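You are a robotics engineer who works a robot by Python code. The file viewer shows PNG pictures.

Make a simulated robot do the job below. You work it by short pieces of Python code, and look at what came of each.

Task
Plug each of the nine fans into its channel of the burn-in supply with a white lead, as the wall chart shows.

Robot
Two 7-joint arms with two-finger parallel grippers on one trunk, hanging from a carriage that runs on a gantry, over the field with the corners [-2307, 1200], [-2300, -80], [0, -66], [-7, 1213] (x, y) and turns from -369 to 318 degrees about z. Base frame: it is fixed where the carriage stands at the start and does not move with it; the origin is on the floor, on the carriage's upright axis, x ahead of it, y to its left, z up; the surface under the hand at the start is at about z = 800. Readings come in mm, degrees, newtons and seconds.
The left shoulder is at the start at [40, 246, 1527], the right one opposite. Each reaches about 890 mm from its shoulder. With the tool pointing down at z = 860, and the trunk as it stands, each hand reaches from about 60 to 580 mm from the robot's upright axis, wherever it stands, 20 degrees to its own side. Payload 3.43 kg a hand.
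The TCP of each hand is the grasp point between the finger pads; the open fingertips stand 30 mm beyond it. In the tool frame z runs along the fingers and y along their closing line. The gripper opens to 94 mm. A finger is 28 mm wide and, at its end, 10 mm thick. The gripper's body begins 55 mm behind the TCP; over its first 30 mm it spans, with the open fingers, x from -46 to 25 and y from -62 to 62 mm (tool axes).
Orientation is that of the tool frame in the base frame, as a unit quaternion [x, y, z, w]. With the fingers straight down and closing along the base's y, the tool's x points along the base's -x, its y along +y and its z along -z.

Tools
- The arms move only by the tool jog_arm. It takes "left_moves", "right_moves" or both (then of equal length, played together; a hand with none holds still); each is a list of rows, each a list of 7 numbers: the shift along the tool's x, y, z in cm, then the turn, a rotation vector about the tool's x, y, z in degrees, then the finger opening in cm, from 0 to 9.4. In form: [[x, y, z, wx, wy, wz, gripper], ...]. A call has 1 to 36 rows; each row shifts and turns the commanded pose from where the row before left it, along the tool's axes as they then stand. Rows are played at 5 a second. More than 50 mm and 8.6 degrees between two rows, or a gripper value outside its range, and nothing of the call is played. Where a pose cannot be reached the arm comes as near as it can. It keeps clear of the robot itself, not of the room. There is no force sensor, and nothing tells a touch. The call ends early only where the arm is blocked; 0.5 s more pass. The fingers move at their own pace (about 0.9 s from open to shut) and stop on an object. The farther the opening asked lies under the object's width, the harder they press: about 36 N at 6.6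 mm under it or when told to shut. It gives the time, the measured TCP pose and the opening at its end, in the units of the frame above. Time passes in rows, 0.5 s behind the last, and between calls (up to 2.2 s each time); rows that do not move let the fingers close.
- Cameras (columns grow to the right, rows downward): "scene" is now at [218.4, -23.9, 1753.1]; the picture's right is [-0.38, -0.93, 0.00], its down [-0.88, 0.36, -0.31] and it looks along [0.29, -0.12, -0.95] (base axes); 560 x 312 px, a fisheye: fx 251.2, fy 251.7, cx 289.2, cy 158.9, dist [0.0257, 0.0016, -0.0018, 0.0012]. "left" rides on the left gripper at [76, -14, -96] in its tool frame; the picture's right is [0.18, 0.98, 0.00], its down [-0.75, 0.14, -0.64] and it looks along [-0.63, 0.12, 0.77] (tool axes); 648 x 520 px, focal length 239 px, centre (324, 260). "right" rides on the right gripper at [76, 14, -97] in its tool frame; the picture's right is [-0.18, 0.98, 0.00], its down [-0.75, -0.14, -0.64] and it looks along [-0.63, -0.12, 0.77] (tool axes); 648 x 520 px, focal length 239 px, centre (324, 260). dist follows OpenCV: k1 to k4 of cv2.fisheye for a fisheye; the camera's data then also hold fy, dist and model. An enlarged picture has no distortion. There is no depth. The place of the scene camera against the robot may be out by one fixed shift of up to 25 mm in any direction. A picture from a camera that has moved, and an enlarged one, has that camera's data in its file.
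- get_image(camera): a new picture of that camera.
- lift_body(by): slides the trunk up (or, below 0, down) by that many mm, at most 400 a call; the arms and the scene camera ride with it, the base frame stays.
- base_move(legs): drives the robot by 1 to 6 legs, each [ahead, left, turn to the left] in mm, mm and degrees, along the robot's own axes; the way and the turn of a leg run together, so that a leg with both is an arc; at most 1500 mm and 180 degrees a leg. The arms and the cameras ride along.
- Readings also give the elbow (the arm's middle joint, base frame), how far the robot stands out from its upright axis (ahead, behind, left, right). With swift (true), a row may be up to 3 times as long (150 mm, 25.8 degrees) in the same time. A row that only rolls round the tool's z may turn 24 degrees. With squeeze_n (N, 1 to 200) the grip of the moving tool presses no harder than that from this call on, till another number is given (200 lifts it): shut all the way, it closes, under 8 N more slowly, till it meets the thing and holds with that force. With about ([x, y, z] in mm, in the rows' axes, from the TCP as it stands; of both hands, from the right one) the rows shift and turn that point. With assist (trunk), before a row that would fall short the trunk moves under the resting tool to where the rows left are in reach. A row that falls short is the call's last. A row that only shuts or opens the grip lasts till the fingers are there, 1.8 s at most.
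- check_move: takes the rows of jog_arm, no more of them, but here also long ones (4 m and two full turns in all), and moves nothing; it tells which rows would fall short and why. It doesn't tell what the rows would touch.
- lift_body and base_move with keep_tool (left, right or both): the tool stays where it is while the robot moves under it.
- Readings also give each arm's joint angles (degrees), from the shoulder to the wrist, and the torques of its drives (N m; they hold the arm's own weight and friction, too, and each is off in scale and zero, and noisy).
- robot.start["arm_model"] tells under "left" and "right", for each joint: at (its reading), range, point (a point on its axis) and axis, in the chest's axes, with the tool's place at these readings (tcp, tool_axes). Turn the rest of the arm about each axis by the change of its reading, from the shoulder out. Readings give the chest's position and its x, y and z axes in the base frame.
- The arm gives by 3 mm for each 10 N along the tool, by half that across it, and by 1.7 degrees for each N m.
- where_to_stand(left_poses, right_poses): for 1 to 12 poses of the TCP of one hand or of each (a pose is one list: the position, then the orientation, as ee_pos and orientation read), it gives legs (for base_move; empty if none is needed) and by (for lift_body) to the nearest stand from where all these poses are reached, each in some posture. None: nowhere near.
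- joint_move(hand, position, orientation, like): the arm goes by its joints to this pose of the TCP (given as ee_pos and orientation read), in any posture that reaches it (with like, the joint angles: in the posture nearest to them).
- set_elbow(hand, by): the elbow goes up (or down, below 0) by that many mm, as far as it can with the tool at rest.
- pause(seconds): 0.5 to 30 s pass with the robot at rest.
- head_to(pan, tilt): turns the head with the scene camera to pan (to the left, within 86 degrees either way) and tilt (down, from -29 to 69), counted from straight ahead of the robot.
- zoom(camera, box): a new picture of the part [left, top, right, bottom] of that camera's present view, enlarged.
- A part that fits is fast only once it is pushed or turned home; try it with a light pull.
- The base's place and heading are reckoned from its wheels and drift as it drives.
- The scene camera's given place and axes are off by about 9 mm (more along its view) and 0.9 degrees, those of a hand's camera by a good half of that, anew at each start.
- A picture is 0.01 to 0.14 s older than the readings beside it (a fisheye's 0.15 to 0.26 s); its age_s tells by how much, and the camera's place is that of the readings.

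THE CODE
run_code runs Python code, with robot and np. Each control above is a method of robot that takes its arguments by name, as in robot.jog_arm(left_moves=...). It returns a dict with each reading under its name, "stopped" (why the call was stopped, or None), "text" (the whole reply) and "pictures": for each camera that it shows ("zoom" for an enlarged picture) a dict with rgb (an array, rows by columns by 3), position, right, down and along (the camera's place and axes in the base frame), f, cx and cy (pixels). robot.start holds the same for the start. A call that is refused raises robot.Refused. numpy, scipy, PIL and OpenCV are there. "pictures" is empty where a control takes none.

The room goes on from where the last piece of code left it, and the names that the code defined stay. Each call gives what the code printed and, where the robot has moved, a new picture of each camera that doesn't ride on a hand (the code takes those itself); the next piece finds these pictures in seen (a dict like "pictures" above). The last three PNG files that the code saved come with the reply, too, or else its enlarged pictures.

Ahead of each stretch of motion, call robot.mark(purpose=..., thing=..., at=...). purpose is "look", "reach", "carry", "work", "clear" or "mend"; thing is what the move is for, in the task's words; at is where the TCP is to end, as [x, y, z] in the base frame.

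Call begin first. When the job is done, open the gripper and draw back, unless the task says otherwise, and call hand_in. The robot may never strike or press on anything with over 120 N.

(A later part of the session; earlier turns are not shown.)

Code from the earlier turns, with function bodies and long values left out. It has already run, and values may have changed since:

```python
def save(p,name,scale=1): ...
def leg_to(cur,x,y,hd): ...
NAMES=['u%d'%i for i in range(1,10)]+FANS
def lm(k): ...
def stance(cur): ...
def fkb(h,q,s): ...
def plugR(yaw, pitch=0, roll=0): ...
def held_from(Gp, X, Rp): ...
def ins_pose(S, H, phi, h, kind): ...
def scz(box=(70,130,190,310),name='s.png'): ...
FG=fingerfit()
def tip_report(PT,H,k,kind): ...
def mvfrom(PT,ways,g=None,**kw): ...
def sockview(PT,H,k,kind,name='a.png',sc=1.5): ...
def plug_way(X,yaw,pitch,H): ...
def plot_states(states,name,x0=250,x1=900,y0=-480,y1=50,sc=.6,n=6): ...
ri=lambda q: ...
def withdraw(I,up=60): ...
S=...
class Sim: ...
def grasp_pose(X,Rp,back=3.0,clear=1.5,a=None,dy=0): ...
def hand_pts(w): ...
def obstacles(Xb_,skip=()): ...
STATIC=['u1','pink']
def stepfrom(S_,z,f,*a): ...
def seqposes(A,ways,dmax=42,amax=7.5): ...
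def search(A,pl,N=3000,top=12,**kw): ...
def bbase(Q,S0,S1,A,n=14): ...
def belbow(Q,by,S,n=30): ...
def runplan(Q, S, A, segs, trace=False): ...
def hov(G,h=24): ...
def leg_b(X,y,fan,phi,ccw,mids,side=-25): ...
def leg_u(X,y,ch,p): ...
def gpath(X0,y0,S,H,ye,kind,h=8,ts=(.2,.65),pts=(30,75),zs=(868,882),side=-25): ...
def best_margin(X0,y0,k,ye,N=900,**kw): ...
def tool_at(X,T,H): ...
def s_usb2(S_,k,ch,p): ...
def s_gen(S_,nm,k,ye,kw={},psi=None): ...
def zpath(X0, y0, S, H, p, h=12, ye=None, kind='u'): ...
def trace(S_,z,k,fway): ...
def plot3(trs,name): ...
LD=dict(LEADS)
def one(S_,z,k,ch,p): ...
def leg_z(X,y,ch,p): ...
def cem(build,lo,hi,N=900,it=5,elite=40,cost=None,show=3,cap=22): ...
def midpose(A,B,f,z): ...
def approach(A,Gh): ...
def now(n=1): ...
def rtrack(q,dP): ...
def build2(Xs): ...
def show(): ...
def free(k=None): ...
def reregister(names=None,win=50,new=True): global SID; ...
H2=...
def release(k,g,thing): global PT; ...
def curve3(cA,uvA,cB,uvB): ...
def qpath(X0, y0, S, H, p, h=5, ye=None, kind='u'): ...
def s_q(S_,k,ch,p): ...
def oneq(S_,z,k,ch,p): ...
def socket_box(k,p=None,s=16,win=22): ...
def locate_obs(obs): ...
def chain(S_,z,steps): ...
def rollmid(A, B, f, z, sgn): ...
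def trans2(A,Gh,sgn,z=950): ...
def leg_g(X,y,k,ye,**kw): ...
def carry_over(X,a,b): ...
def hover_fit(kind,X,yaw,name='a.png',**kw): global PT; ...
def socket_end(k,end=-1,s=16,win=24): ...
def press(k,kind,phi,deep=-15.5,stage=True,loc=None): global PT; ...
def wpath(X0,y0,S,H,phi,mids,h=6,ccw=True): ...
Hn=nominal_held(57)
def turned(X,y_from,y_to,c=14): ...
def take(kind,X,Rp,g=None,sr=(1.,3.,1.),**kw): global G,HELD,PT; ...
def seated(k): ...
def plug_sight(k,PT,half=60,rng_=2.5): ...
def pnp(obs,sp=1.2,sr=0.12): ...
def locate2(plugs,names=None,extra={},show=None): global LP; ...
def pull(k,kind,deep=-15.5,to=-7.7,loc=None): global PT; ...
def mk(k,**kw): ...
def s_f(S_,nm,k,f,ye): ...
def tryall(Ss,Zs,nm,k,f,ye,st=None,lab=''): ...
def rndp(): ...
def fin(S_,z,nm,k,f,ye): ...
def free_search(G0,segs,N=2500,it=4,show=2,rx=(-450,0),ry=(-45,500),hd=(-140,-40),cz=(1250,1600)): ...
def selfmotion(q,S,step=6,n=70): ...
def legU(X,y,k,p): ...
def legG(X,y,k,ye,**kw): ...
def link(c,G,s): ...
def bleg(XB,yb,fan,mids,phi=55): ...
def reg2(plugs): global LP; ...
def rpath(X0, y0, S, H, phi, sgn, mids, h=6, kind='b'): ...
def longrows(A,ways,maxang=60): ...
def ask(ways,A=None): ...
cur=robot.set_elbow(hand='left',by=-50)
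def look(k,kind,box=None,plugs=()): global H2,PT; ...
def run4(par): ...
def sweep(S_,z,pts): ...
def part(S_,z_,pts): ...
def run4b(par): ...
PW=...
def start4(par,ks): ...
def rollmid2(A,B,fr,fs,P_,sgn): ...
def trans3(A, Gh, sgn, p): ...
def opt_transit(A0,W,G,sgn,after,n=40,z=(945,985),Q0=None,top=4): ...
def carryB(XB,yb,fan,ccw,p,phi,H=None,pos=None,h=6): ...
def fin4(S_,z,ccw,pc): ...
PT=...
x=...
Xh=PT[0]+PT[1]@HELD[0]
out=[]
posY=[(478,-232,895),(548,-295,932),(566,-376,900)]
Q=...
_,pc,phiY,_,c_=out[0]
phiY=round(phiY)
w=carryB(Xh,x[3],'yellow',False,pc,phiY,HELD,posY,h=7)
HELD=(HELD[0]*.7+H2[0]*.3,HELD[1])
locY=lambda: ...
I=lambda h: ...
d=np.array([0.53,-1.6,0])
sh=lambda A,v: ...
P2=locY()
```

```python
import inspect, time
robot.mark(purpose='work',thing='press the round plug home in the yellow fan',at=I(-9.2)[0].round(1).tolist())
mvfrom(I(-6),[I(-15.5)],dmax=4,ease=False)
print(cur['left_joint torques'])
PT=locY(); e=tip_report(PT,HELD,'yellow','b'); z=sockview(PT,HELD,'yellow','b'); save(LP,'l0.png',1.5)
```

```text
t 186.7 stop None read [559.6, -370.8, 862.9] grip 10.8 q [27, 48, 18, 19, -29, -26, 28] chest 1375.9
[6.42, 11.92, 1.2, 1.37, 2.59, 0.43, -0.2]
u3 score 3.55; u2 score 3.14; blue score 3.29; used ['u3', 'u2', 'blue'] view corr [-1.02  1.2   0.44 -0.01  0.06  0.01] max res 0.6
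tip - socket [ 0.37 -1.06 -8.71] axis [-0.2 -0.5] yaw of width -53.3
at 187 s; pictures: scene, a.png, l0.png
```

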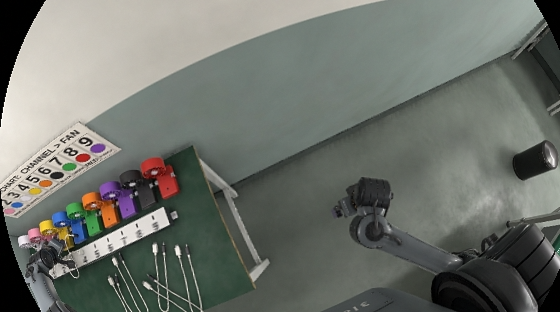

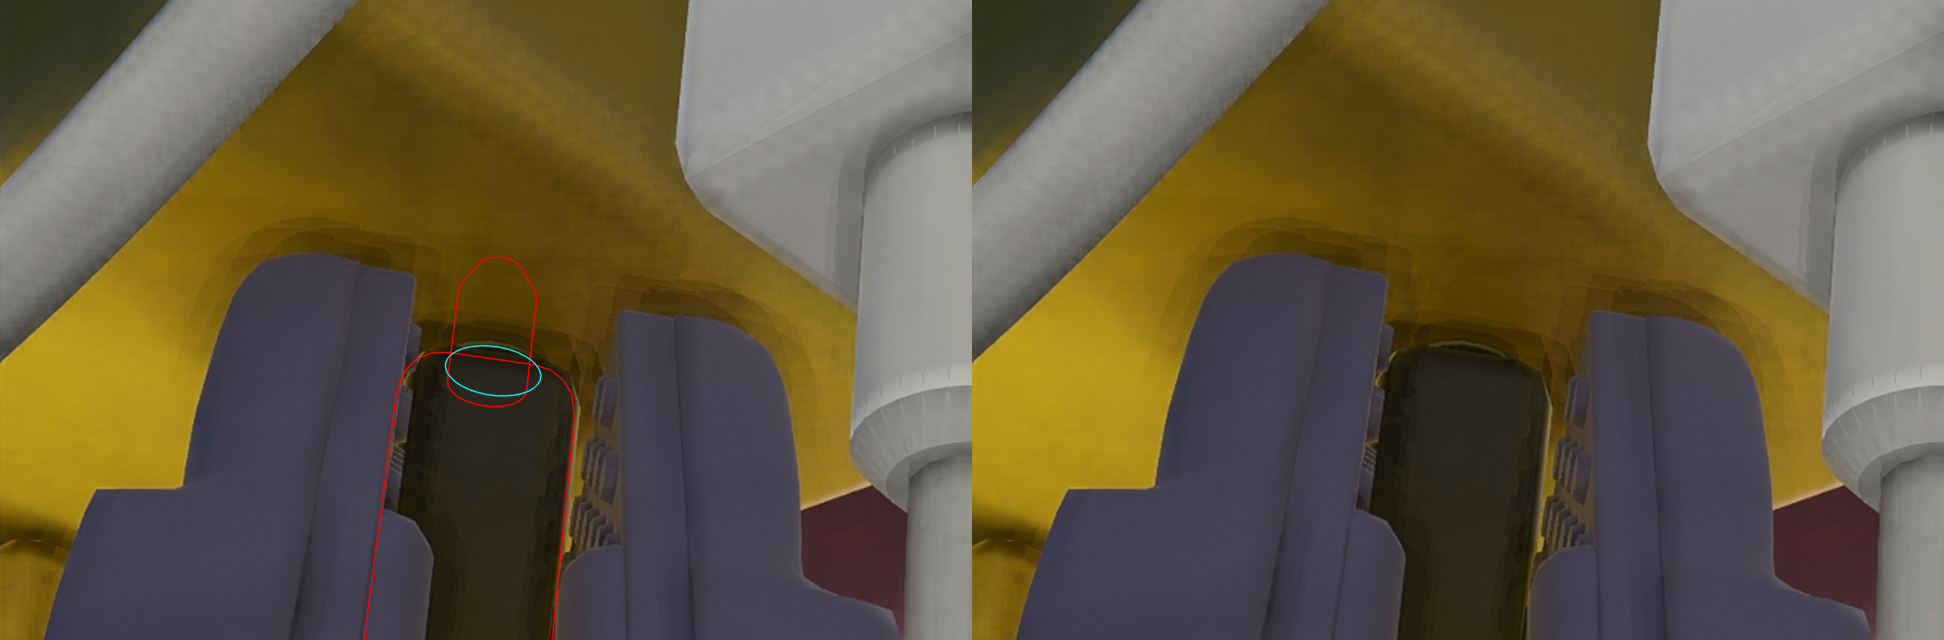

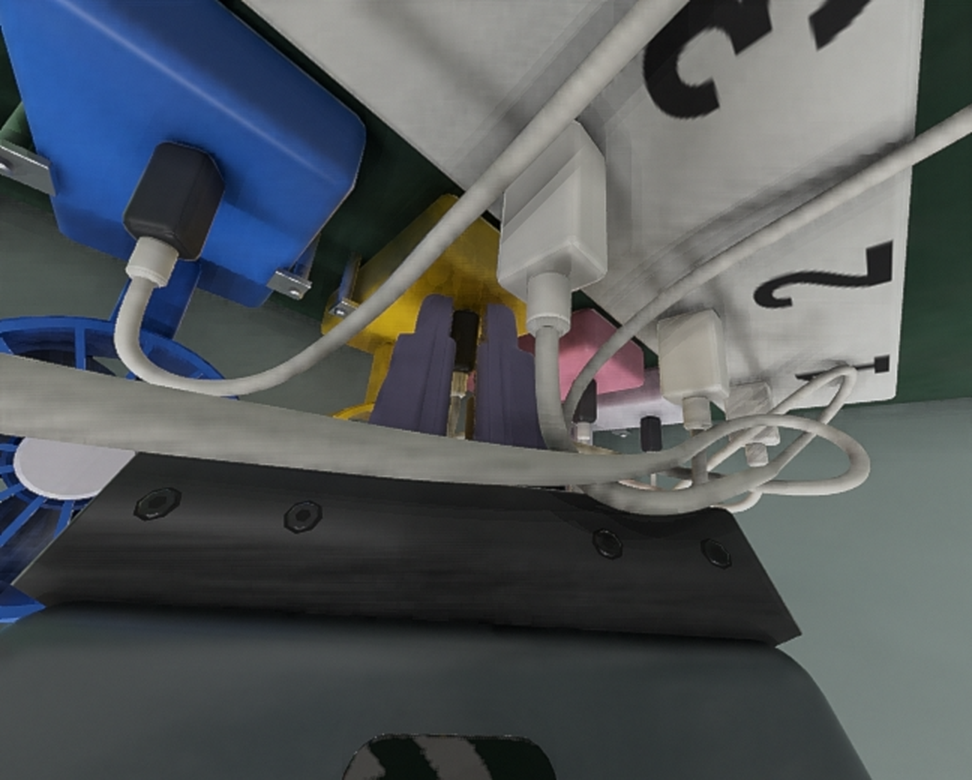

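```python
e=pull('yellow','b',loc=locY); print(cur['left_joint torques'], cur['left_ee_pos'])
```

```text
t 187.4 stop None read [559.4, -371.2, 863.1] grip 10.7 torq [11.54, 17.88, 3.85, 3.98, 0.56, 0.16, -0.18]
rose 0.2
u3 score 3.58; u2 score 3.12; blue score 3.51; used ['u3', 'u2', 'blue'] view corr [-2.45 -0.06 -0.47 -0.01  0.04 -0.02] max res 0.3
tip - socket [ 0.54 -1.29 -8.61] axis [-0.  -0.2] yaw of width -53.1
[11.54, 17.88, 3.85, 3.98, 0.56, 0.16, -0.18] [559.4, -371.2, 863.1]
at 187 s; pictures: scene, a.png
```

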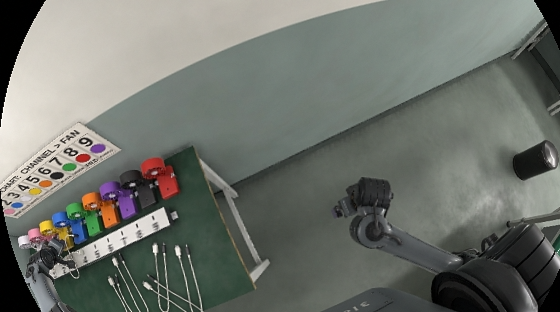

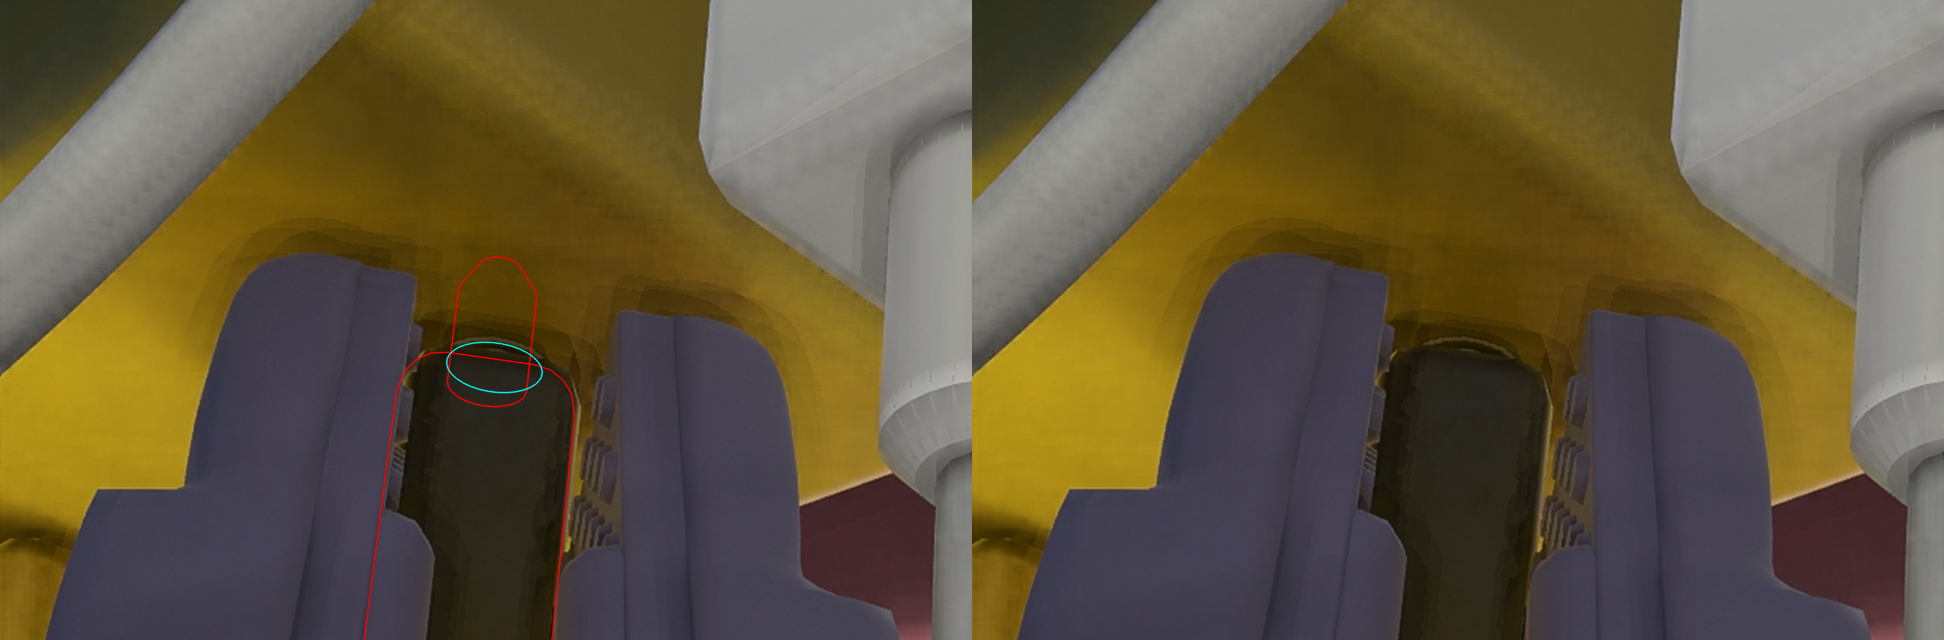

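```python
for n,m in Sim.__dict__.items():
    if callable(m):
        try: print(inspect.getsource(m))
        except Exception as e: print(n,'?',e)
print(Sim.__mro__)
for k in (5,6,7,8,9): print(k,[np.round(a,0).tolist() if hasattr(a,'__len__') else a for a in LD[k]])
print(STATIC if len(str(STATIC))<1500 else str(STATIC)[:1500])
z=scz((60,150,260,312))
```

```text
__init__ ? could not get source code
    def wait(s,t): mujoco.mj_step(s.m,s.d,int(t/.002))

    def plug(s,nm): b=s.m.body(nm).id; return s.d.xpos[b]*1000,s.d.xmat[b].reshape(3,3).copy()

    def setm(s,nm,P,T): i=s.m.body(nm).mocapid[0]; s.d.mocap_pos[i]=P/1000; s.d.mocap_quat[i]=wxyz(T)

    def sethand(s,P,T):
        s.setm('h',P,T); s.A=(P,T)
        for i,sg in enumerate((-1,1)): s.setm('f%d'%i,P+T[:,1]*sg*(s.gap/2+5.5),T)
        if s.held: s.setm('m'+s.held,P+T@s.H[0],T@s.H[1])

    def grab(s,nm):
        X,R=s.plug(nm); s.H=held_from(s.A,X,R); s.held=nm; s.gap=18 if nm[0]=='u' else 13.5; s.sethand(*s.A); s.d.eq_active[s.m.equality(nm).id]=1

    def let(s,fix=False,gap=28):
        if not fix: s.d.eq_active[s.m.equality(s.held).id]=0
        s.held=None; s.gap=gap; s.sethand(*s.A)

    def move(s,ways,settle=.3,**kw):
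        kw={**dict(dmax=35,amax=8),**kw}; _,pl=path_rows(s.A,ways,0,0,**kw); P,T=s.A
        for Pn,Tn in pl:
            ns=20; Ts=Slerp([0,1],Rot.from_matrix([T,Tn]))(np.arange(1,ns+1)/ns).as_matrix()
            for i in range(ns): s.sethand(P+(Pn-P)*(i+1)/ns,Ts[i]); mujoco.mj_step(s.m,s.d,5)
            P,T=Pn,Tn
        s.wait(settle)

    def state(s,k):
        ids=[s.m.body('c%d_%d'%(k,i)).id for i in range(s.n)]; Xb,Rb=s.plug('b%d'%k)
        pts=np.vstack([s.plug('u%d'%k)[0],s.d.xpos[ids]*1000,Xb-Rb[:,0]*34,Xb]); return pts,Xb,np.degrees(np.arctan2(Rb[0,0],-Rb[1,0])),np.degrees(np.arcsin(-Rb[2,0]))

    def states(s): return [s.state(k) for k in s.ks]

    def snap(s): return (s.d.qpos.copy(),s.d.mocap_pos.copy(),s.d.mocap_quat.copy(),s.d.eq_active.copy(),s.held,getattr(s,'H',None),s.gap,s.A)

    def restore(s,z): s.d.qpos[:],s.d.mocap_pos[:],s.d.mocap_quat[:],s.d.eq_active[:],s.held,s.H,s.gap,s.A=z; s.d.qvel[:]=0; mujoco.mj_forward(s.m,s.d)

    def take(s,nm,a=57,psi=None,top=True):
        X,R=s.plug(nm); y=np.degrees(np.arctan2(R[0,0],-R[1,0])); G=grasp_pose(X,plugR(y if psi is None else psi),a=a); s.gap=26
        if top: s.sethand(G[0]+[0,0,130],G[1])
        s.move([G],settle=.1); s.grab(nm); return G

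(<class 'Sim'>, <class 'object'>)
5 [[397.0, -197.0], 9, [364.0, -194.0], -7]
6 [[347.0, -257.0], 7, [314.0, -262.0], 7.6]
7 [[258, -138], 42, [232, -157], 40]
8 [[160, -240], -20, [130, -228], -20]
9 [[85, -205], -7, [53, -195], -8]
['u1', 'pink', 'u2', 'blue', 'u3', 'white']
at 187 s; pictures: s.png
```

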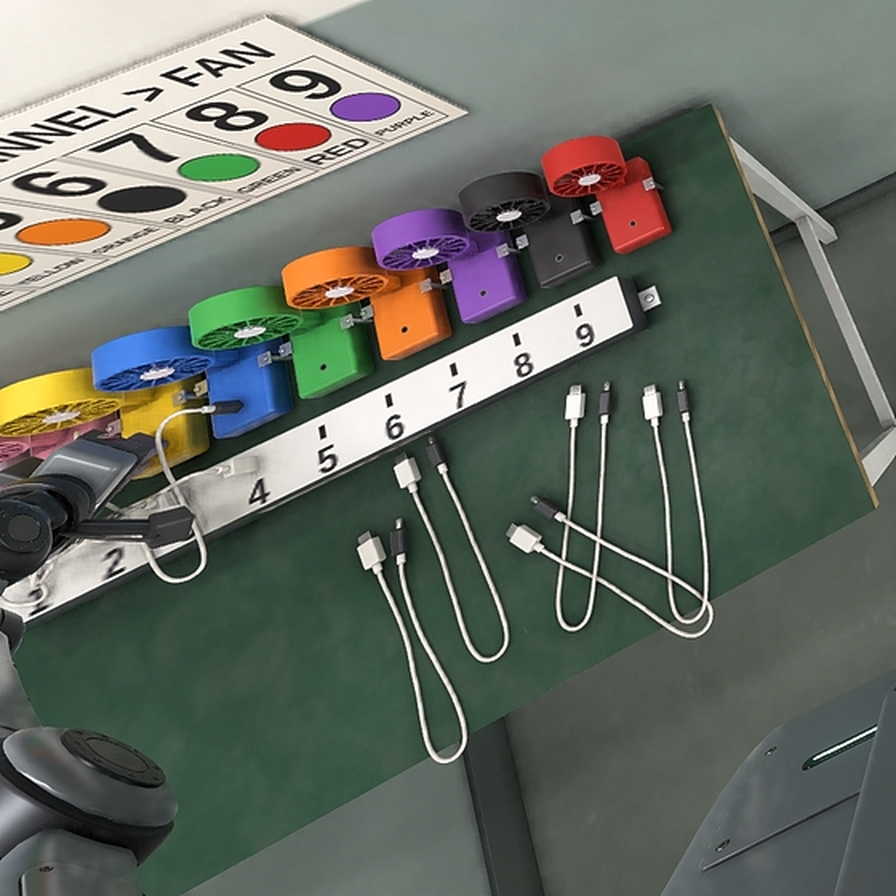

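```python
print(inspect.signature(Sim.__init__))
print(Hn, HELD)
print({k:lm(k).round(1).tolist() for k in NAMES})
STATIC[:]=['u1','pink','u2','blue','u3','white','u4','yellow']
LD[5]=([395.,-198.],9,[362.,-196.],-7); LD[6]=([345.9,-258.8],7,[312.3,-262.9],7.6)
t0=time.time()
Ss=[Sim([5,6],leads=LD,**p) for p in PW]; Zs=[s.snap() for s in Ss]; print(time.time()-t0)
st={'start':Ss[0].states()}
for lab,ye in (('ccw',215),('cw',-145)):
    Z1=tryall(Ss,Zs,'b5','orange',lambda X0,y0,S,H:gpath(X0,y0,S,H,ye,'b',zs=(875,890)),ye,st,lab); print(time.time()-t0)
plot_states(st,'p.png',x0=50,x1=600,n=5)
```

```text
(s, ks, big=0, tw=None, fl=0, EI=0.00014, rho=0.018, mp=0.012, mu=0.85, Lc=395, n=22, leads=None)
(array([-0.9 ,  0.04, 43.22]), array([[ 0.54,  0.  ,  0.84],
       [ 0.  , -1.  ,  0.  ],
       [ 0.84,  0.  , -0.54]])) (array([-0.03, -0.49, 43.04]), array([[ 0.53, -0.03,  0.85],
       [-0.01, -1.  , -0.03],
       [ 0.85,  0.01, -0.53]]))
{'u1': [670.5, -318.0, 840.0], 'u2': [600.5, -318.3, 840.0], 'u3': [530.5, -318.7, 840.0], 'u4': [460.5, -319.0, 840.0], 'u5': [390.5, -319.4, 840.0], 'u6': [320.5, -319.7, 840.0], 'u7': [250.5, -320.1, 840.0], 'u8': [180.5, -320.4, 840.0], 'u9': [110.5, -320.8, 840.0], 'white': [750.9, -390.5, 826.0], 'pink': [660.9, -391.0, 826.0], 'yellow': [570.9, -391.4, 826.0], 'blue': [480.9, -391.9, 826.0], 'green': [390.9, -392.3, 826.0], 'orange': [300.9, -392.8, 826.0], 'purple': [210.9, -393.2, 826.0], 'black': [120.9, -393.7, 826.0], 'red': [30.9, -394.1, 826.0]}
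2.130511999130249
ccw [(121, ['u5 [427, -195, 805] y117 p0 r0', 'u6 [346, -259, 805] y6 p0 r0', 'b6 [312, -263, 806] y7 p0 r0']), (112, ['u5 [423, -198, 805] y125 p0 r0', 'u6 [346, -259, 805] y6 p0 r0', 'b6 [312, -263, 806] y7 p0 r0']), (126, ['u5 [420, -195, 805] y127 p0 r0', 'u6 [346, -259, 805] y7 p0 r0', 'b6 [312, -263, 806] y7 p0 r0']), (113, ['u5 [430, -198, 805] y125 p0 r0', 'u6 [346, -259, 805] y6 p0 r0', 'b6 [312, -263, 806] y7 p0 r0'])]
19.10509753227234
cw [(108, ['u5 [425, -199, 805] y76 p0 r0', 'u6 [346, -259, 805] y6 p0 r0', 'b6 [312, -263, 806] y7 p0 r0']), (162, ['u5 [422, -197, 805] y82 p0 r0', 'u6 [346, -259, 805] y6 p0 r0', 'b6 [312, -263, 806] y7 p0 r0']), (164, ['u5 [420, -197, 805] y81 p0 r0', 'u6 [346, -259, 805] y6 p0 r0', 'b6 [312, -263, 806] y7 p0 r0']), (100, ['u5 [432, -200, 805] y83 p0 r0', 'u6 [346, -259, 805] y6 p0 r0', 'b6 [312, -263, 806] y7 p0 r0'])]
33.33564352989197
at 187 s; pictures: p.png
```

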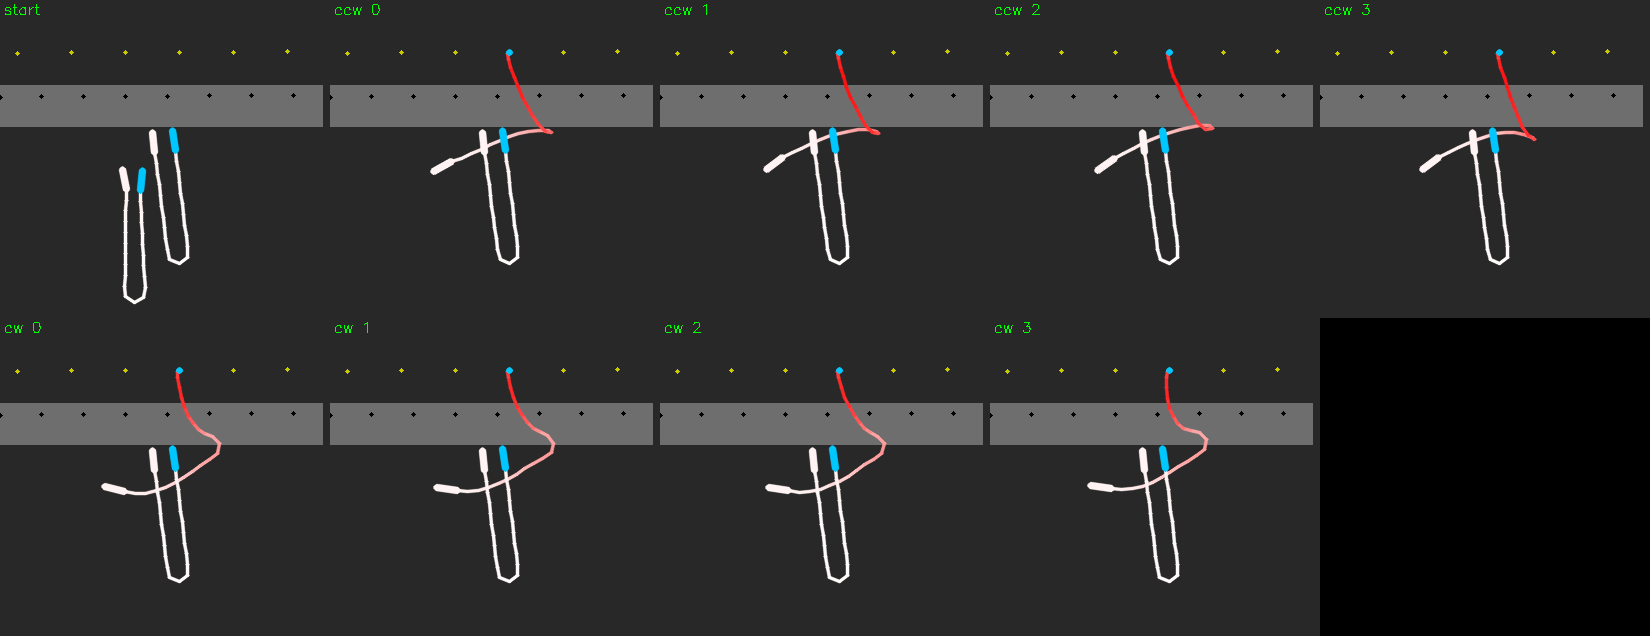

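```python
Zb={}
st={}
for lab,ye in (('ccw',215),('cw',-145)):
    Zb[lab]=tryall(Ss,Zs,'b5','orange',lambda X0,y0,S,H:gpath(X0,y0,S,H,ye,'b',zs=(875,890)),ye,None,lab)
Zu={}
for lab in ('ccw','cw'):
    for l2,ye in (('cw',-90),('ccw',270)):
        Zu[lab,l2]=tryall(Ss,Zb[lab],'u5','u5',lambda X0,y0,S,H:gpath(X0,y0,S,H,ye,'u',zs=(875,890)),ye,st,lab+' '+l2)
plot_states(st,'p.png',x0=100,x1=600,y1=-50,n=4,sc=.7)
```

```text
ccw [(121, ['u5 [427, -195, 805] y117 p0 r0', 'u6 [346, -259, 805] y6 p0 r0', 'b6 [312, -263, 806] y7 p0 r0']), (112, ['u5 [423, -198, 805] y125 p0 r0', 'u6 [346, -259, 805] y6 p0 r0', 'b6 [312, -263, 806] y7 p0 r0']), (126, ['u5 [420, -195, 805] y127 p0 r0', 'u6 [346, -259, 805] y7 p0 r0', 'b6 [312, -263, 806] y7 p0 r0']), (113, ['u5 [430, -198, 805] y125 p0 r0', 'u6 [346, -259, 805] y6 p0 r0', 'b6 [312, -263, 806] y7 p0 r0'])]
cw [(108, ['u5 [425, -199, 805] y76 p0 r0', 'u6 [346, -259, 805] y6 p0 r0', 'b6 [312, -263, 806] y7 p0 r0']), (162, ['u5 [422, -197, 805] y82 p0 r0', 'u6 [346, -259, 805] y6 p0 r0', 'b6 [312, -263, 806] y7 p0 r0']), (164, ['u5 [420, -197, 805] y81 p0 r0', 'u6 [346, -259, 805] y6 p0 r0', 'b6 [312, -263, 806] y7 p0 r0']), (100, ['u5 [432, -200, 805] y83 p0 r0', 'u6 [346, -259, 805] y6 p0 r0', 'b6 [312, -263, 806] y7 p0 r0'])]
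ccw cw [(99, ['u6 [346, -259, 805] y6 p0 r0', 'b6 [312, -263, 806] y7 p0 r0']), (99, ['u6 [346, -259, 805] y6 p0 r0', 'b6 [312, -263, 806] y7 p0 r0']), (99, ['u6 [346, -259, 805] y7 p0 r0', 'b6 [312, -263, 806] y7 p0 r0']), (99, ['u6 [346, -259, 805] y6 p0 r0', 'b6 [312, -263, 806] y7 p0 r0'])]
ccw ccw [(99, ['u6 [346, -259, 805] y6 p0 r0', 'b6 [312, -263, 806] y7 p0 r0']), (99, ['u6 [346, -259, 805] y6 p0 r0', 'b6 [312, -263, 806] y7 p0 r0']), (99, ['u6 [346, -259, 805] y7 p0 r0', 'b6 [312, -263, 806] y7 p0 r0']), (99, ['u6 [346, -259, 805] y6 p0 r0', 'b6 [312, -263, 806] y7 p0 r0'])]
cw cw [(99, ['u6 [346, -259, 805] y6 p0 r0', 'b6 [312, -263, 806] y7 p0 r0']), (106, ['u6 [346, -259, 805] y6 p0 r0', 'b6 [312, -263, 806] y7 p0 r0']), (99, ['u6 [346, -259, 805] y6 p0 r0', 'b6 [312, -263, 806] y7 p0 r0']), (105, ['u6 [346, -259, 805] y6 p0 r0', 'b6 [312, -263, 806] y7 p0 r0'])]
cw ccw [(99, ['u6 [346, -259, 805] y6 p0 r0', 'b6 [312, -263, 806] y7 p0 r0']), (99, ['u6 [346, -259, 805] y6 p0 r0', 'b6 [312, -263, 806] y7 p0 r0']), (99, ['u6 [346, -259, 805] y6 p0 r0', 'b6 [312, -263, 806] y7 p0 r0']), (99, ['u6 [346, -259, 805] y6 p0 r0', 'b6 [312, -263, 806] y7 p0 r0'])]
at 187 s; pictures: p.png
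```

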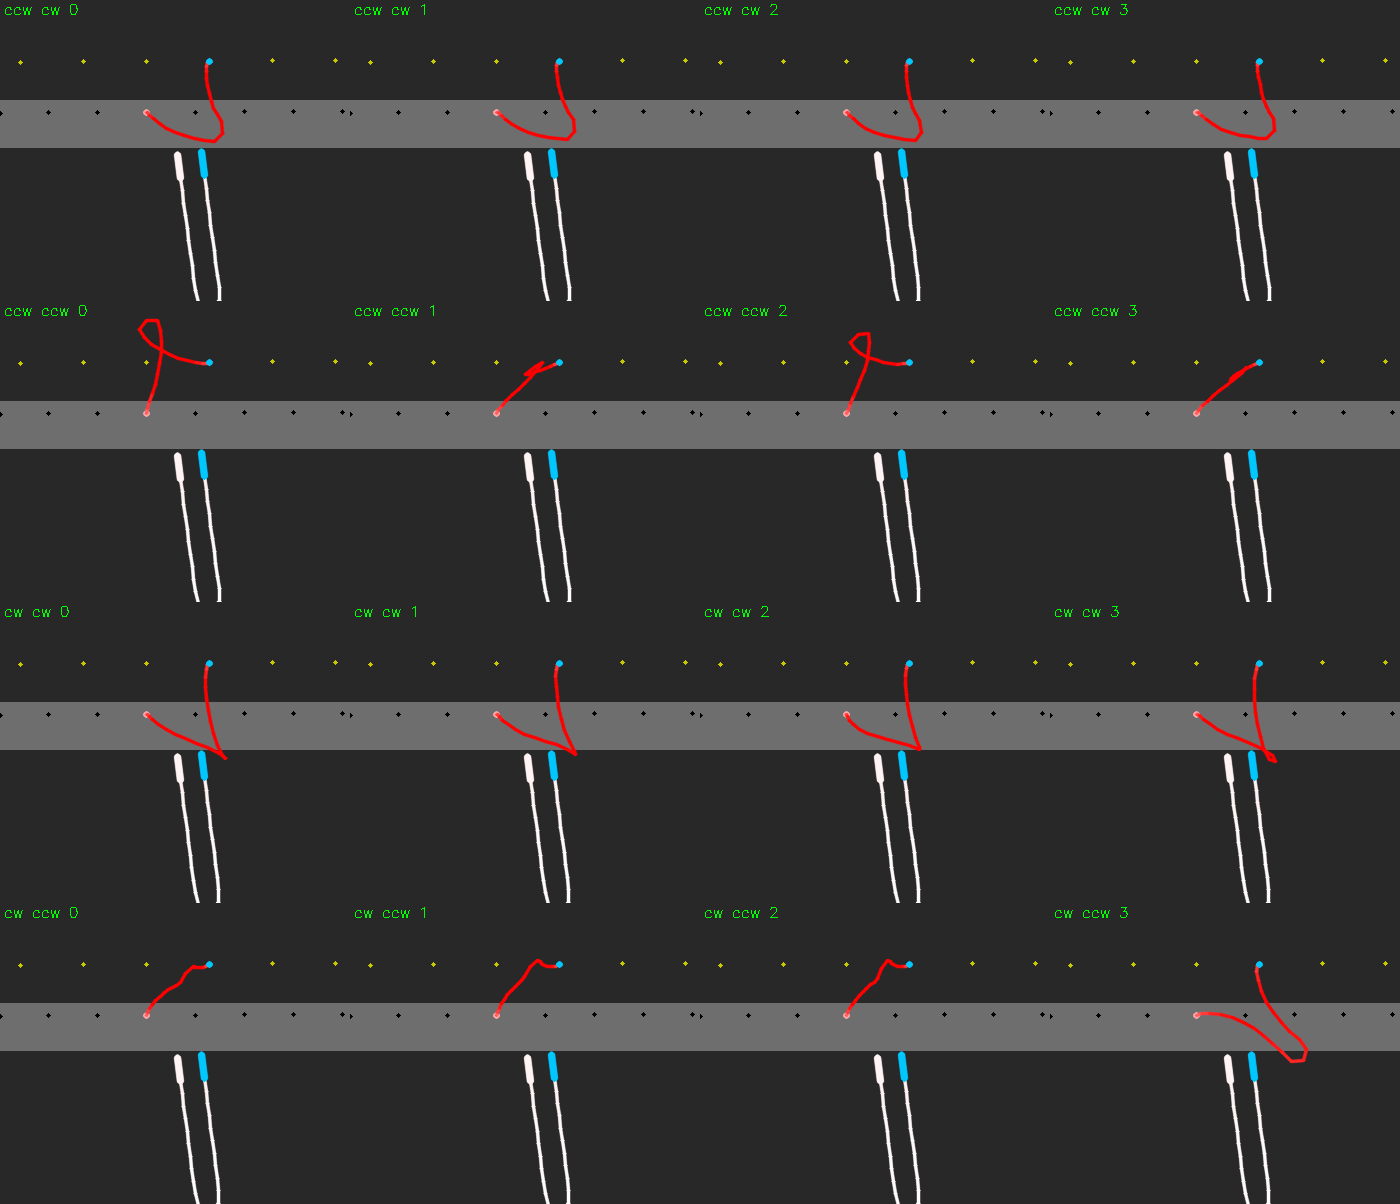

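```python
def cyc(XB,yb,fan,yeB,XU,yu,k,yeU,s):
    GB,cB=legG(XB,yb,fan,yeB); GU,cU=legG(XU,yu,k,yeU)
    return GB,[('p',cB),('p',link(cB,GU,s)),('p',cU)]
t0=time.time(); R5={}
for yeB,yu,XU in ((-145,80,(425,-198)),(215,120,(425,-197))):
    for yeU in (-90,270):
        for s in (1,-1):
            GB,segs=cyc((362,-196),-7,'orange',yeB,XU,yu,'u5',yeU,s)
            print(yeB,yeU,s); 
            try: R5[yeB,yeU,s]=free_search(GB,segs,N=1500,it=3,show=2,rx=(-520,0))
            except Exception as ex: print('  fail',ex)
print(time.time()-t0)
```

```text
-145 -90 1
   [15, 47, 15] [-244, 130, -90, 1472] [18, 20, 132, 33, -47, -72, 90] [[25, 52, -87, 59, -13, -63, -18], [62, 40, -129, 44, -44, -12, -157]]
   [20, 48, 14] [-261, 99, -85, 1462] [16, 21, 123, 28, -53, -68, 98] [[28, 53, -91, 62, -9, -63, -22], [66, 38, -133, 48, -44, -13, -157]]
-145 -90 -1
   [14, 20, 20] [-396, 103, -91, 1367] [23, 40, 133, 30, -3, -85, 59] [[27, 5, 88, 66, 9, -14, 152], [12, 45, 8, 52, -22, -62, 94]]
   [11, 20, 11] [-295, 270, -103, 1305] [42, 32, 118, 61, 55, -91, 15] [[40, 0, 92, 76, 22, -10, 141], [27, 34, 17, 47, 38, -71, 35]]
-145 270 1
   [19, 30, 22] [-391, 111, -68, 1282] [53, 19, 94, 44, 37, -87, 33] [[34, 55, -60, 69, -3, -59, -72], [52, 15, -5, 29, 33, -60, 29]]
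   [18, 28, 24] [-440, 27, -60, 1254] [55, 27, 88, 29, 29, -86, 41] [[33, 55, -53, 69, -2, -52, -84], [53, 13, 0, 32, 35, -59, 16]]
-145 270 -1
   [-1, -1, 29] [-118, 167, -89, 1512] [-18, 27, 3, 55, -17, 23, -165] [[27, 35, -86, 51, -15, -72, -18], [23, 13, -14, 39, 31, -60, 70]]
   [-1, -1, 26] [-22, 121, -83, 1522] [22, 39, -123, 55, 59, -14, -93] [[29, 24, -93, 52, -26, -80, -5], [20, 6, -30, 45, 42, -65, 71]]
215 -90 1
   [15, 6, 8] [-121, 29, -103, 1501] [-33, 39, -51, 47, 61, 21, -101] [[-11, 35, -18, 60, -29, -89, -4], [8, 61, -57, 81, -50, -54, -162]]
   [5, 6, 5] [-136, 9, -102, 1471] [-41, 44, -44, 57, 59, 22, -105] [[-9, 38, -16, 61, -66, -88, 27], [4, 66, -52, 88, -53, -55, -160]]
215 -90 -1
   [4, 6, 2] [-189, 214, -115, 1430] [-39, 18, 49, 61, -37, 24, -168] [[49, 21, 140, 48, 13, 40, 144], [31, 9, 76, 61, 53, -29, -14]]
   [8, 3, -1] [-149, 158, -121, 1469] [-48, 14, 34, 60, -14, 36, -156] [[42, 17, 142, 55, 15, 32, 154], [14, 1, 72, 72, 50, -40, 2]]
215 270 1
   [9, 7, 19] [-305, 193, -86, 1338] [-14, 43, 26, 58, -47, 15, -163] [[39, 36, -41, 30, -16, -83, -46], [34, 23, 1, 45, 35, -67, 39]]
   [13, 7, 22] [-253, 161, -104, 1447] [-34, 35, 25, 47, -25, 37, -158] [[8, 37, -15, 35, 6, -78, -55], [28, 10, 64, 53, 48, -32, -6]]
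215 270 -1
   [-1, -1, -1] [-298, 41, -104, 1380] [-53, 32, 40, 55, -34, 44, -161] [[10, 9, 62, 61, 65, -23, 173], [162, 94, 146, 84, -44, -32, 173]]
   [-1, -1, -1] [-292, 32, -106, 1381] [-53, 29, 43, 54, -38, 45, -165] [[8, 8, 65, 64, 64, -23, 173], [165, 91, 136, 87, -40, -30, 173]]
52.37343883514404
at 187 s; pictures: none, as the robot has not moved
```

```python
def pushpath(X0,y0,S,H,ye,dx=38,dy=35,yaw=40,zs=(875,890)):
    X0=np.asarray(X0,float); P1=X0+[dx,dy,1.5]
    return [plug_way(X0+[dx*.25,dy*.2,1.5],y0+(yaw-y0)*.6,0,H),plug_way(P1,yaw,0,H)]+gpath(P1,yaw,S,H,ye,'b',zs=zs)
st={}; Z6={}
for lab,kw in (('a',dict()),('b',dict(dx=45,dy=25,yaw=25)),('c',dict(dx=40,dy=40,yaw=55))):
    Z6[lab]=tryall(Ss,Zu['cw','cw'],'b6','black',lambda X0,y0,S,H:pushpath(X0,y0,S,H,-145,**kw),-145,st,lab)
plot_states(st,'p.png',x0=50,x1=550,y1=-50,n=4,sc=.7)
```

```text
a [(99, ['u6 [371, -243, 805] y76 p0 r0']), (99, ['u6 [369, -244, 805] y80 p0 r0']), (99, ['u6 [370, -242, 805] y75 p0 r0']), (99, ['u6 [375, -248, 805] y81 p0 r0'])]
b [(99, ['u6 [383, -248, 805] y79 p0 r0']), (99, ['u6 [384, -245, 805] y83 p0 r0']), (99, ['u6 [383, -246, 805] y79 p0 r0']), (99, ['u6 [389, -248, 805] y85 p0 r0'])]
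c [(99, ['u6 [370, -243, 805] y76 p0 r0']), (99, ['u6 [369, -242, 805] y80 p0 r0']), (99, ['u6 [369, -241, 805] y75 p0 r0']), (99, ['u6 [374, -247, 805] y81 p0 r0'])]
at 187 s; pictures: p.png
```

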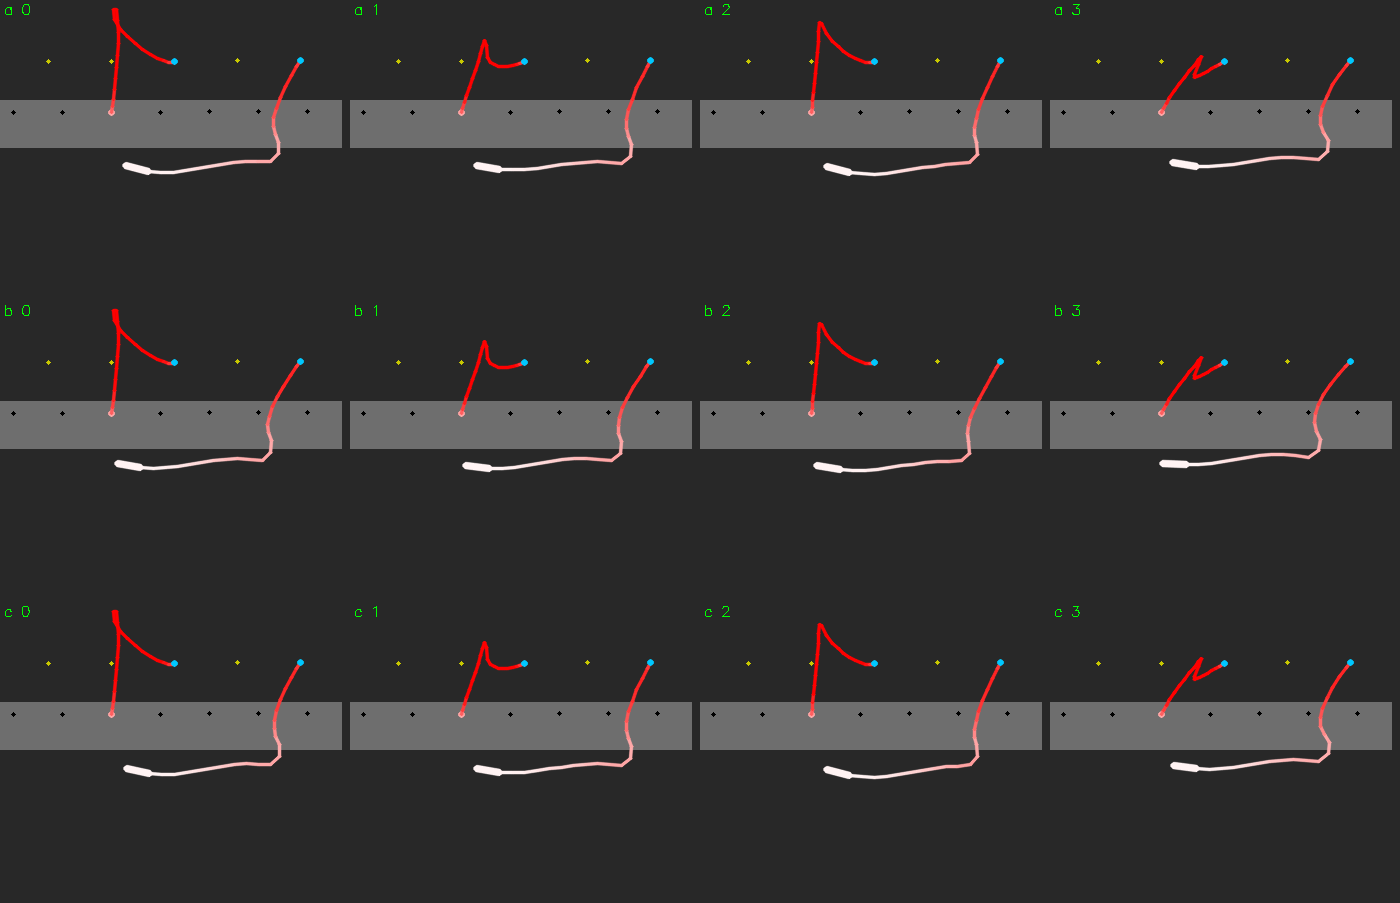

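```python
W=withdraw(PT,85); S0=np.array(stance(cur)); print(S0, ri(cur['left_joint angles']))
def mkbuild(s0,yeU,s,with6=False):
    GB,segs=cyc((362,-196),-7,'orange',-145,(425,-198),80,'u5',yeU,s)
    a,b=trans2(W,hov(GB),s0,z=965)
    def build(Xs):
        Q,S=now(len(Xs))
        return runplan(Q,S,PT,[('p',[W]+a[:1]),('b',Xs[:,:4]),('e',Xs[:,4]),('p',a[1:]+b+[GB])]+segs,True)
    return build
t0=time.time()
for s0 in (1,-1):
    for yeU,s in ((-90,1),(-90,-1),(270,1)):
        print(s0,yeU,s)
        x,qs=cem(mkbuild(s0,yeU,s),[-480,-20,-125,1250,-150],[-100,330,-55,1520,150],N=300,it=4,elite=20,show=1,cost=lambda X:np.abs(X[:,4])*.01)
        print('    ',[ri(q) for q in qs[2:]])
print(time.time()-t0)
```

```text
[-220.5   118.9   -94.11 1374.9 ] [25, 48, 18, 22, -30, -27, 30]
1 -90 1
[-187, 25, -106, 1293, -42] [17, 5, 99, 0, -4, -48, -12] end [-67, 74, 37, 112, -78, -47, -150]
     [[-50, 27, 81, 102, -69, -20, 14], [-65, 5, 56, 95, -42, 26, -160], [-67, 68, 44, 123, -15, -48, -173], [-44, -4, 30, 115, 51, -41, -152], [-67, 74, 37, 112, -78, -47, -150]]
1 -90 -1
[-100, 189, -97, 1520, -2] [17, 35, 99, 32, -1, -1, 11] end [56, 24, -135, 32, -49, -4, -140]
     [[-15, 42, 12, 73, -24, -24, 5], [-16, 41, -40, 52, 30, 20, -120], [62, 27, -146, 53, -18, -22, -173], [24, 37, -82, 49, -23, -71, -7], [56, 24, -135, 32, -49, -4, -140]]
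1 270 1
[-120, 1, -59, 1385, 0] [17, 34, 99, 31, -1, -2, -2] end [83, 11, -140, 76, -61, -21, -137]
     [[12, 43, -11, 92, -49, -36, 10], [-11, 59, -39, 91, 1, 13, -140], [87, 11, -148, 88, -26, -34, -173], [80, -24, -148, 84, -45, 8, -173], [83, 11, -140, 76, -61, -21, -137]]
-1 -90 1
[-202, 191, -98, 1478, -8] [17, 22, 99, 11, 12, 47, 10] end [60, 36, -136, 37, -44, -3, -148]
     [[6, 28, 56, 57, -39, -41, 65], [7, 19, 112, 26, -63, -44, 117], [15, 43, -34, 57, -14, -35, 88], [27, 49, -87, 55, -26, -63, -3], [60, 36, -136, 37, -44, -3, -148]]
-1 -90 -1
[-357, 67, -87, 1407, -49] [17, 21, 99, 15, 15, 15, 19] end [9, 42, 0, 58, -19, -62, 98]
     [[30, 36, 79, 40, -24, -63, 13], [25, 33, 131, 35, 1, -86, 50], [2, 27, 22, 68, -23, -44, 35], [25, -2, 89, 67, 4, -10, 152], [9, 42, 0, 58, -19, -62, 98]]
-1 270 1
[-233, 35, -70, 1494, -13] [17, 22, 99, 24, 21, 33, 19] end [24, 26, -35, 50, -2, -62, 99]
     [[21, 15, 48, 55, -35, -49, 40], [22, 14, 114, 27, -41, -69, 82], [23, 33, -50, 59, -10, -34, 74], [41, 37, -113, 54, -14, -62, -14], [24, 26, -35, 50, -2, -62, 99]]
61.89386510848999
at 187 s; pictures: none, as the robot has not moved
```

```python
def leg6(ye=-145):
    X=np.array([312.3,-262.9,805.9]); y=7.6; G=grasp_pose(X,plugR(y),a=57); H=held_from(G,X,plugR(y))
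    return G,pushpath(X,y,lm('black'),H,ye)+[plug_way(lm('black')+[0,0,-3],ye,90,H)]
def mkbuild2(yeU,s,yeU6,s6,s0=-1):
    GB,segs=cyc((362,-196),-7,'orange',-145,(425,-198),80,'u5',yeU,s)
    a,b=trans2(W,hov(GB),s0,z=965)
    G6,c6=leg6(); GU,cU=legG((370,-243),78,'u6',yeU6); l=link(segs[-1][1],G6,-1)
    def build(Xs):
        Q,S=now(len(Xs))
        return runplan(Q,S,PT,[('p',[W]+a[:1]),('b',Xs[:,:4]),('e',Xs[:,4]),('p',a[1:]+b+[GB])]+segs+[('p',l[:2]),('e',Xs[:,5]),('p',l[2:]),('p',c6),('p',link(c6,GU,s6)),('p',cU)],True)
    return build
t0=time.time(); RES={}
for v in ((-90,-1,-90,-1),(270,1,270,1),(-90,-1,270,1),(270,1,-90,-1)):
    print(v)
    x,qs=cem(mkbuild2(*v),[-480,-20,-115,1250,-120,-120],[-180,300,-55,1520,120,120],N=300,it=5,elite=20,show=2,cost=lambda X:(np.abs(X[:,4])+np.abs(X[:,5]))*.01); RES[v]=x
    print('    ',[ri(q) for q in qs[2:]])
print(time.time()-t0)
```

```text
(-90, -1, -90, -1)
[-253, 235, -89, 1390, -1, 0] [17, 22, 99, 11, 12, -1, -1, 30, 99, 11, 10, -1, -1] end [32, 29, -22, 49, -11, -75, 104]
[-280, 157, -76, 1401, 1, 0] [17, 22, 99, 13, 13, -1, -1, 31, 99, 7, 9, -1, -1] end [35, 26, -33, 50, -15, -73, 107]
     [[27, 39, 33, 42, -40, -42, 71], [20, 16, 97, 43, -65, -53, 133], [35, 39, -38, 49, -26, -37, 82], [19, 0, 39, 56, 42, -12, 173], [40, 32, -26, 33, -16, -64, 105], [12, 32, 7, 81, -18, -73, 129], [12, 32, 7, 81, -18, -73, 129], [10, 2, 63, 66, -44, -27, 158], [38, 34, -55, 65, -28, -53, 105], [22, -2, 31, 52, 47, -10, 173], [32, 29, -22, 49, -11, -75, 104]]
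(270, 1, 270, 1)
[-314, 98, -81, 1445, -35, 27] [17, 22, 99, 21, 22, 51, 23, 34, 99, 21, 16, 28, 16] end [34, 41, -49, 52, -41, -58, 145]
[-322, 101, -80, 1439, -33, 27] [17, 20, 99, 23, 24, 51, 21, 37, 99, 20, 16, 29, 15] end [34, 40, -47, 51, -40, -58, 141]
     [[33, 28, 65, 38, -23, -54, 19], [30, 25, 125, 32, -8, -78, 56], [15, 29, -6, 56, -16, -38, 45], [25, 51, -79, 56, 3, -57, -44], [24, 26, -7, 44, 11, -59, 69], [6, 12, 25, 85, 11, -64, 75], [0, 27, 14, 84, -14, -63, 116], [9, 11, 71, 45, -55, -23, 146], [31, 43, -67, 76, -17, -48, 104], [50, 42, -118, 55, -30, -55, 3], [34, 41, -49, 52, -41, -58, 145]]
(-90, -1, 270, 1)
[-329, 62, -68, 1411, -41, -8] [17, 17, 99, 26, 23, 9, 9, 37, 99, 19, 10, 21, 12] end [42, 33, -53, 52, -41, -61, 138]
[-337, 48, -71, 1415, -39, -12] [17, 19, 99, 25, 22, 9, 9, 38, 99, 21, 13, 22, 13] end [38, 38, -51, 56, -43, -60, 140]
     [[44, 23, 53, 34, -17, -56, 14], [39, 17, 110, 39, 0, -82, 52], [23, 22, -10, 56, -17, -42, 37], [22, -8, 54, 59, 18, -5, 163], [37, 28, -33, 42, -15, -60, 98], [12, 27, 2, 83, -21, -66, 118], [11, 24, 4, 83, -15, -67, 109], [19, 4, 74, 50, -57, -40, 137], [36, 36, -68, 78, -22, -50, 98], [60, 35, -126, 59, -31, -55, -1], [42, 33, -53, 52, -41, -61, 138]]
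(270, 1, -90, -1)
[-283, 225, -96, 1420, -10, 0] [17, 22, 99, 18, 21, 44, 13, 30, 99, 18, 16, -1, -1] end [22, 37, -13, 49, -16, -70, 110]
[-287, 226, -99, 1416, -11, 1] [17, 22, 99, 17, 20, 44, 14, 35, 99, 23, 17, -1, -1] end [17, 39, -7, 53, -19, -70, 111]
     [[22, 44, 51, 31, -37, -39, 57], [14, 28, 118, 25, -54, -57, 112], [21, 44, -22, 48, -23, -33, 76], [25, 57, -75, 55, -19, -58, -22], [30, 38, -13, 33, -13, -60, 100], [0, 31, 23, 80, -15, -67, 122], [0, 31, 23, 80, -15, -67, 122], [10, 9, 81, 54, -50, -26, 150], [25, 43, -46, 69, -23, -50, 103], [20, 2, 50, 51, 38, -5, 173], [22, 37, -13, 49, -16, -70, 110]]
91.4770028591156
at 187 s; pictures: none, as the robot has not moved
```

```python
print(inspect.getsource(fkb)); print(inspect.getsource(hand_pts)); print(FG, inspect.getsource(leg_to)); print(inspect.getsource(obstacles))
GB,segs5=cyc((362,-196),-7,'orange',-145,(425,-198),80,'u5',270,1)
G6,c6=leg6(); GU6,cU6=legG((370,-243),78,'u6',270); l56=link(segs5[-1][1],G6,-1)
after=segs5+[('p',l56),('p',c6),('p',link(c6,GU6,1)),('p',cU6)]
Q,S=now(); m,QW,tr=runplan(Q,S,PT,[('p',[W])],True); print(ri(QW[0]),m)
def ride(S1,p=(.3,.6,0,0,965,950),Qw=None):
    Qw=QW if Qw is None else Qw
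    A=fkb('left',Qw[0],S1)[:2]; w=trans3(A,hov(GB),-1,p)
    m,Qe,tr=runplan(Qw.copy(),np.array([S1],float),A,[('p',w+[GB])]+after,True)
    return m[0],[int(t[0][0]) for t in tr],[ri(t[1][0]) for t in tr],A
t0=time.time()
for S1 in ([-314,98,-81,1445],[-314,98,-81,1375],[-340,90,-81,1375],[-330,60,-81,1400],[-320,70,-75,1440]):
    r=ride(S1); print(S1,r[1],r[2][0],r[2][3],r[2][-1],r[3][0].round())
print(time.time()-t0)
```

```text
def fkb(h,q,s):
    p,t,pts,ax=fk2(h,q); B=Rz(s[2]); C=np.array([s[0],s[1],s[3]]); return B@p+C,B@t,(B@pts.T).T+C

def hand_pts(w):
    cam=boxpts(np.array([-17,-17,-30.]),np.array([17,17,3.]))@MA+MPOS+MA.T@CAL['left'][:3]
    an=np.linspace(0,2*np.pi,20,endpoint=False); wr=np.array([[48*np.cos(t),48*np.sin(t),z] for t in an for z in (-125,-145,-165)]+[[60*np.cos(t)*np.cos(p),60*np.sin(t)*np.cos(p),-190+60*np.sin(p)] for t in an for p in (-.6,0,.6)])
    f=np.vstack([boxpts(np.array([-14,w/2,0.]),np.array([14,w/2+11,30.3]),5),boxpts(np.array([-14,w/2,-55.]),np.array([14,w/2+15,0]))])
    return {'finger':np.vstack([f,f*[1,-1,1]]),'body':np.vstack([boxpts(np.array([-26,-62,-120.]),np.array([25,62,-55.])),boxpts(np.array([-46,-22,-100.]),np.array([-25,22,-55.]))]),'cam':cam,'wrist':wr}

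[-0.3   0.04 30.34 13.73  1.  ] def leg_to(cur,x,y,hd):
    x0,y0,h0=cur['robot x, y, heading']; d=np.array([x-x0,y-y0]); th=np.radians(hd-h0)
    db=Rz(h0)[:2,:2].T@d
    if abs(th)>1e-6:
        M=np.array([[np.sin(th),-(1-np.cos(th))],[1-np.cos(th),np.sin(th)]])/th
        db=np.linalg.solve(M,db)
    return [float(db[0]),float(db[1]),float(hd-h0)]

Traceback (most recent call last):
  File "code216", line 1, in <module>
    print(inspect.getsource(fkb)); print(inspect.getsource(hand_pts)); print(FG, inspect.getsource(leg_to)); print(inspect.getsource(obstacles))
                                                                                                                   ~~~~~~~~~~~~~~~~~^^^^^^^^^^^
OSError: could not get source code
at 187 s; pictures: none, as the robot has not moved
```

```python
GB,segs5=cyc((362,-196),-7,'orange',-145,(425,-198),80,'u5',270,1)
G6,c6=leg6(); GU6,cU6=legG((370,-243),78,'u6',270); l56=link(segs5[-1][1],G6,-1)
after=segs5+[('p',l56),('p',c6),('p',link(c6,GU6,1)),('p',cU6)]
Q,S=now(); m,QW,tr=runplan(Q,S,PT,[('p',[W])],True); print(ri(QW[0]),m)
def ride(S1,p=(.3,.6,0,0,965,950),Qw=None):
    Qw=QW if Qw is None else Qw
    A=fkb('left',Qw[0],S1)[:2]; w=trans3(A,hov(GB),-1,p)
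    m,Qe,tr=runplan(Qw.copy(),np.array([S1],float),A,[('p',w+[GB])]+after,True)
    return m[0],[int(t[0][0]) for t in tr],[ri(t[1][0]) for t in tr],A
t0=time.time()
for S1 in ([-314,98,-81,1445],[-314,98,-81,1375],[-340,90,-81,1375],[-330,60,-81,1400],[-320,70,-75,1440]):
    r=ride(S1); print(S1,r[1],r[2][0],r[2][3],r[2][-1],r[3][0].round())
print(time.time()-t0)
```

```text
[4, 49, 31, 56, -47, -41, 53] [17.59]
[-314, 98, -81, 1445] [-19, -18, 51, 18, 24, 15, 29, 15] [16, 33, 117, 8, -37, -61, 86] [25, 33, -20, 44, -9, -59, 96] [33, 41, -47, 53, -40, -58, 144] [ 538. -190. 1021.]
[-314, 98, -81, 1375] [-1, -1, 36, 3, 13, 9, 15, 1] [11, 29, 88, 30, -77, -43, 141] [20, 38, -12, 61, -21, -71, 102] [31, 45, -37, 65, -57, -66, 153] [ 538. -190.  951.]
[-340, 90, -81, 1375] [-5, -1, 37, 7, 17, 12, 20, 2] [12, 37, 92, 14, -70, -45, 130] [20, 38, -8, 58, -17, -69, 94] [22, 43, -22, 66, -45, -70, 133] [ 512. -198.  951.]
[-330, 60, -81, 1400] [-17, -676, -322, -239, 9, -41, -34, 3] [8, 41, 101, 2, -63, -48, 115] [38, 1, 55, 54, 50, -29, -21] [41, -13, 67, 68, 49, -21, -34] [ 522. -228.  976.]
[-320, 70, -75, 1440] [-19, -17, 47, 18, 23, 14, 23, 15] [20, 32, 111, 8, -36, -63, 85] [29, 31, -25, 44, -10, -60, 95] [37, 38, -53, 53, -41, -58, 143] [ 558. -127. 1016.]
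6.037100076675415
at 187 s; pictures: none, as the robot has not moved
```

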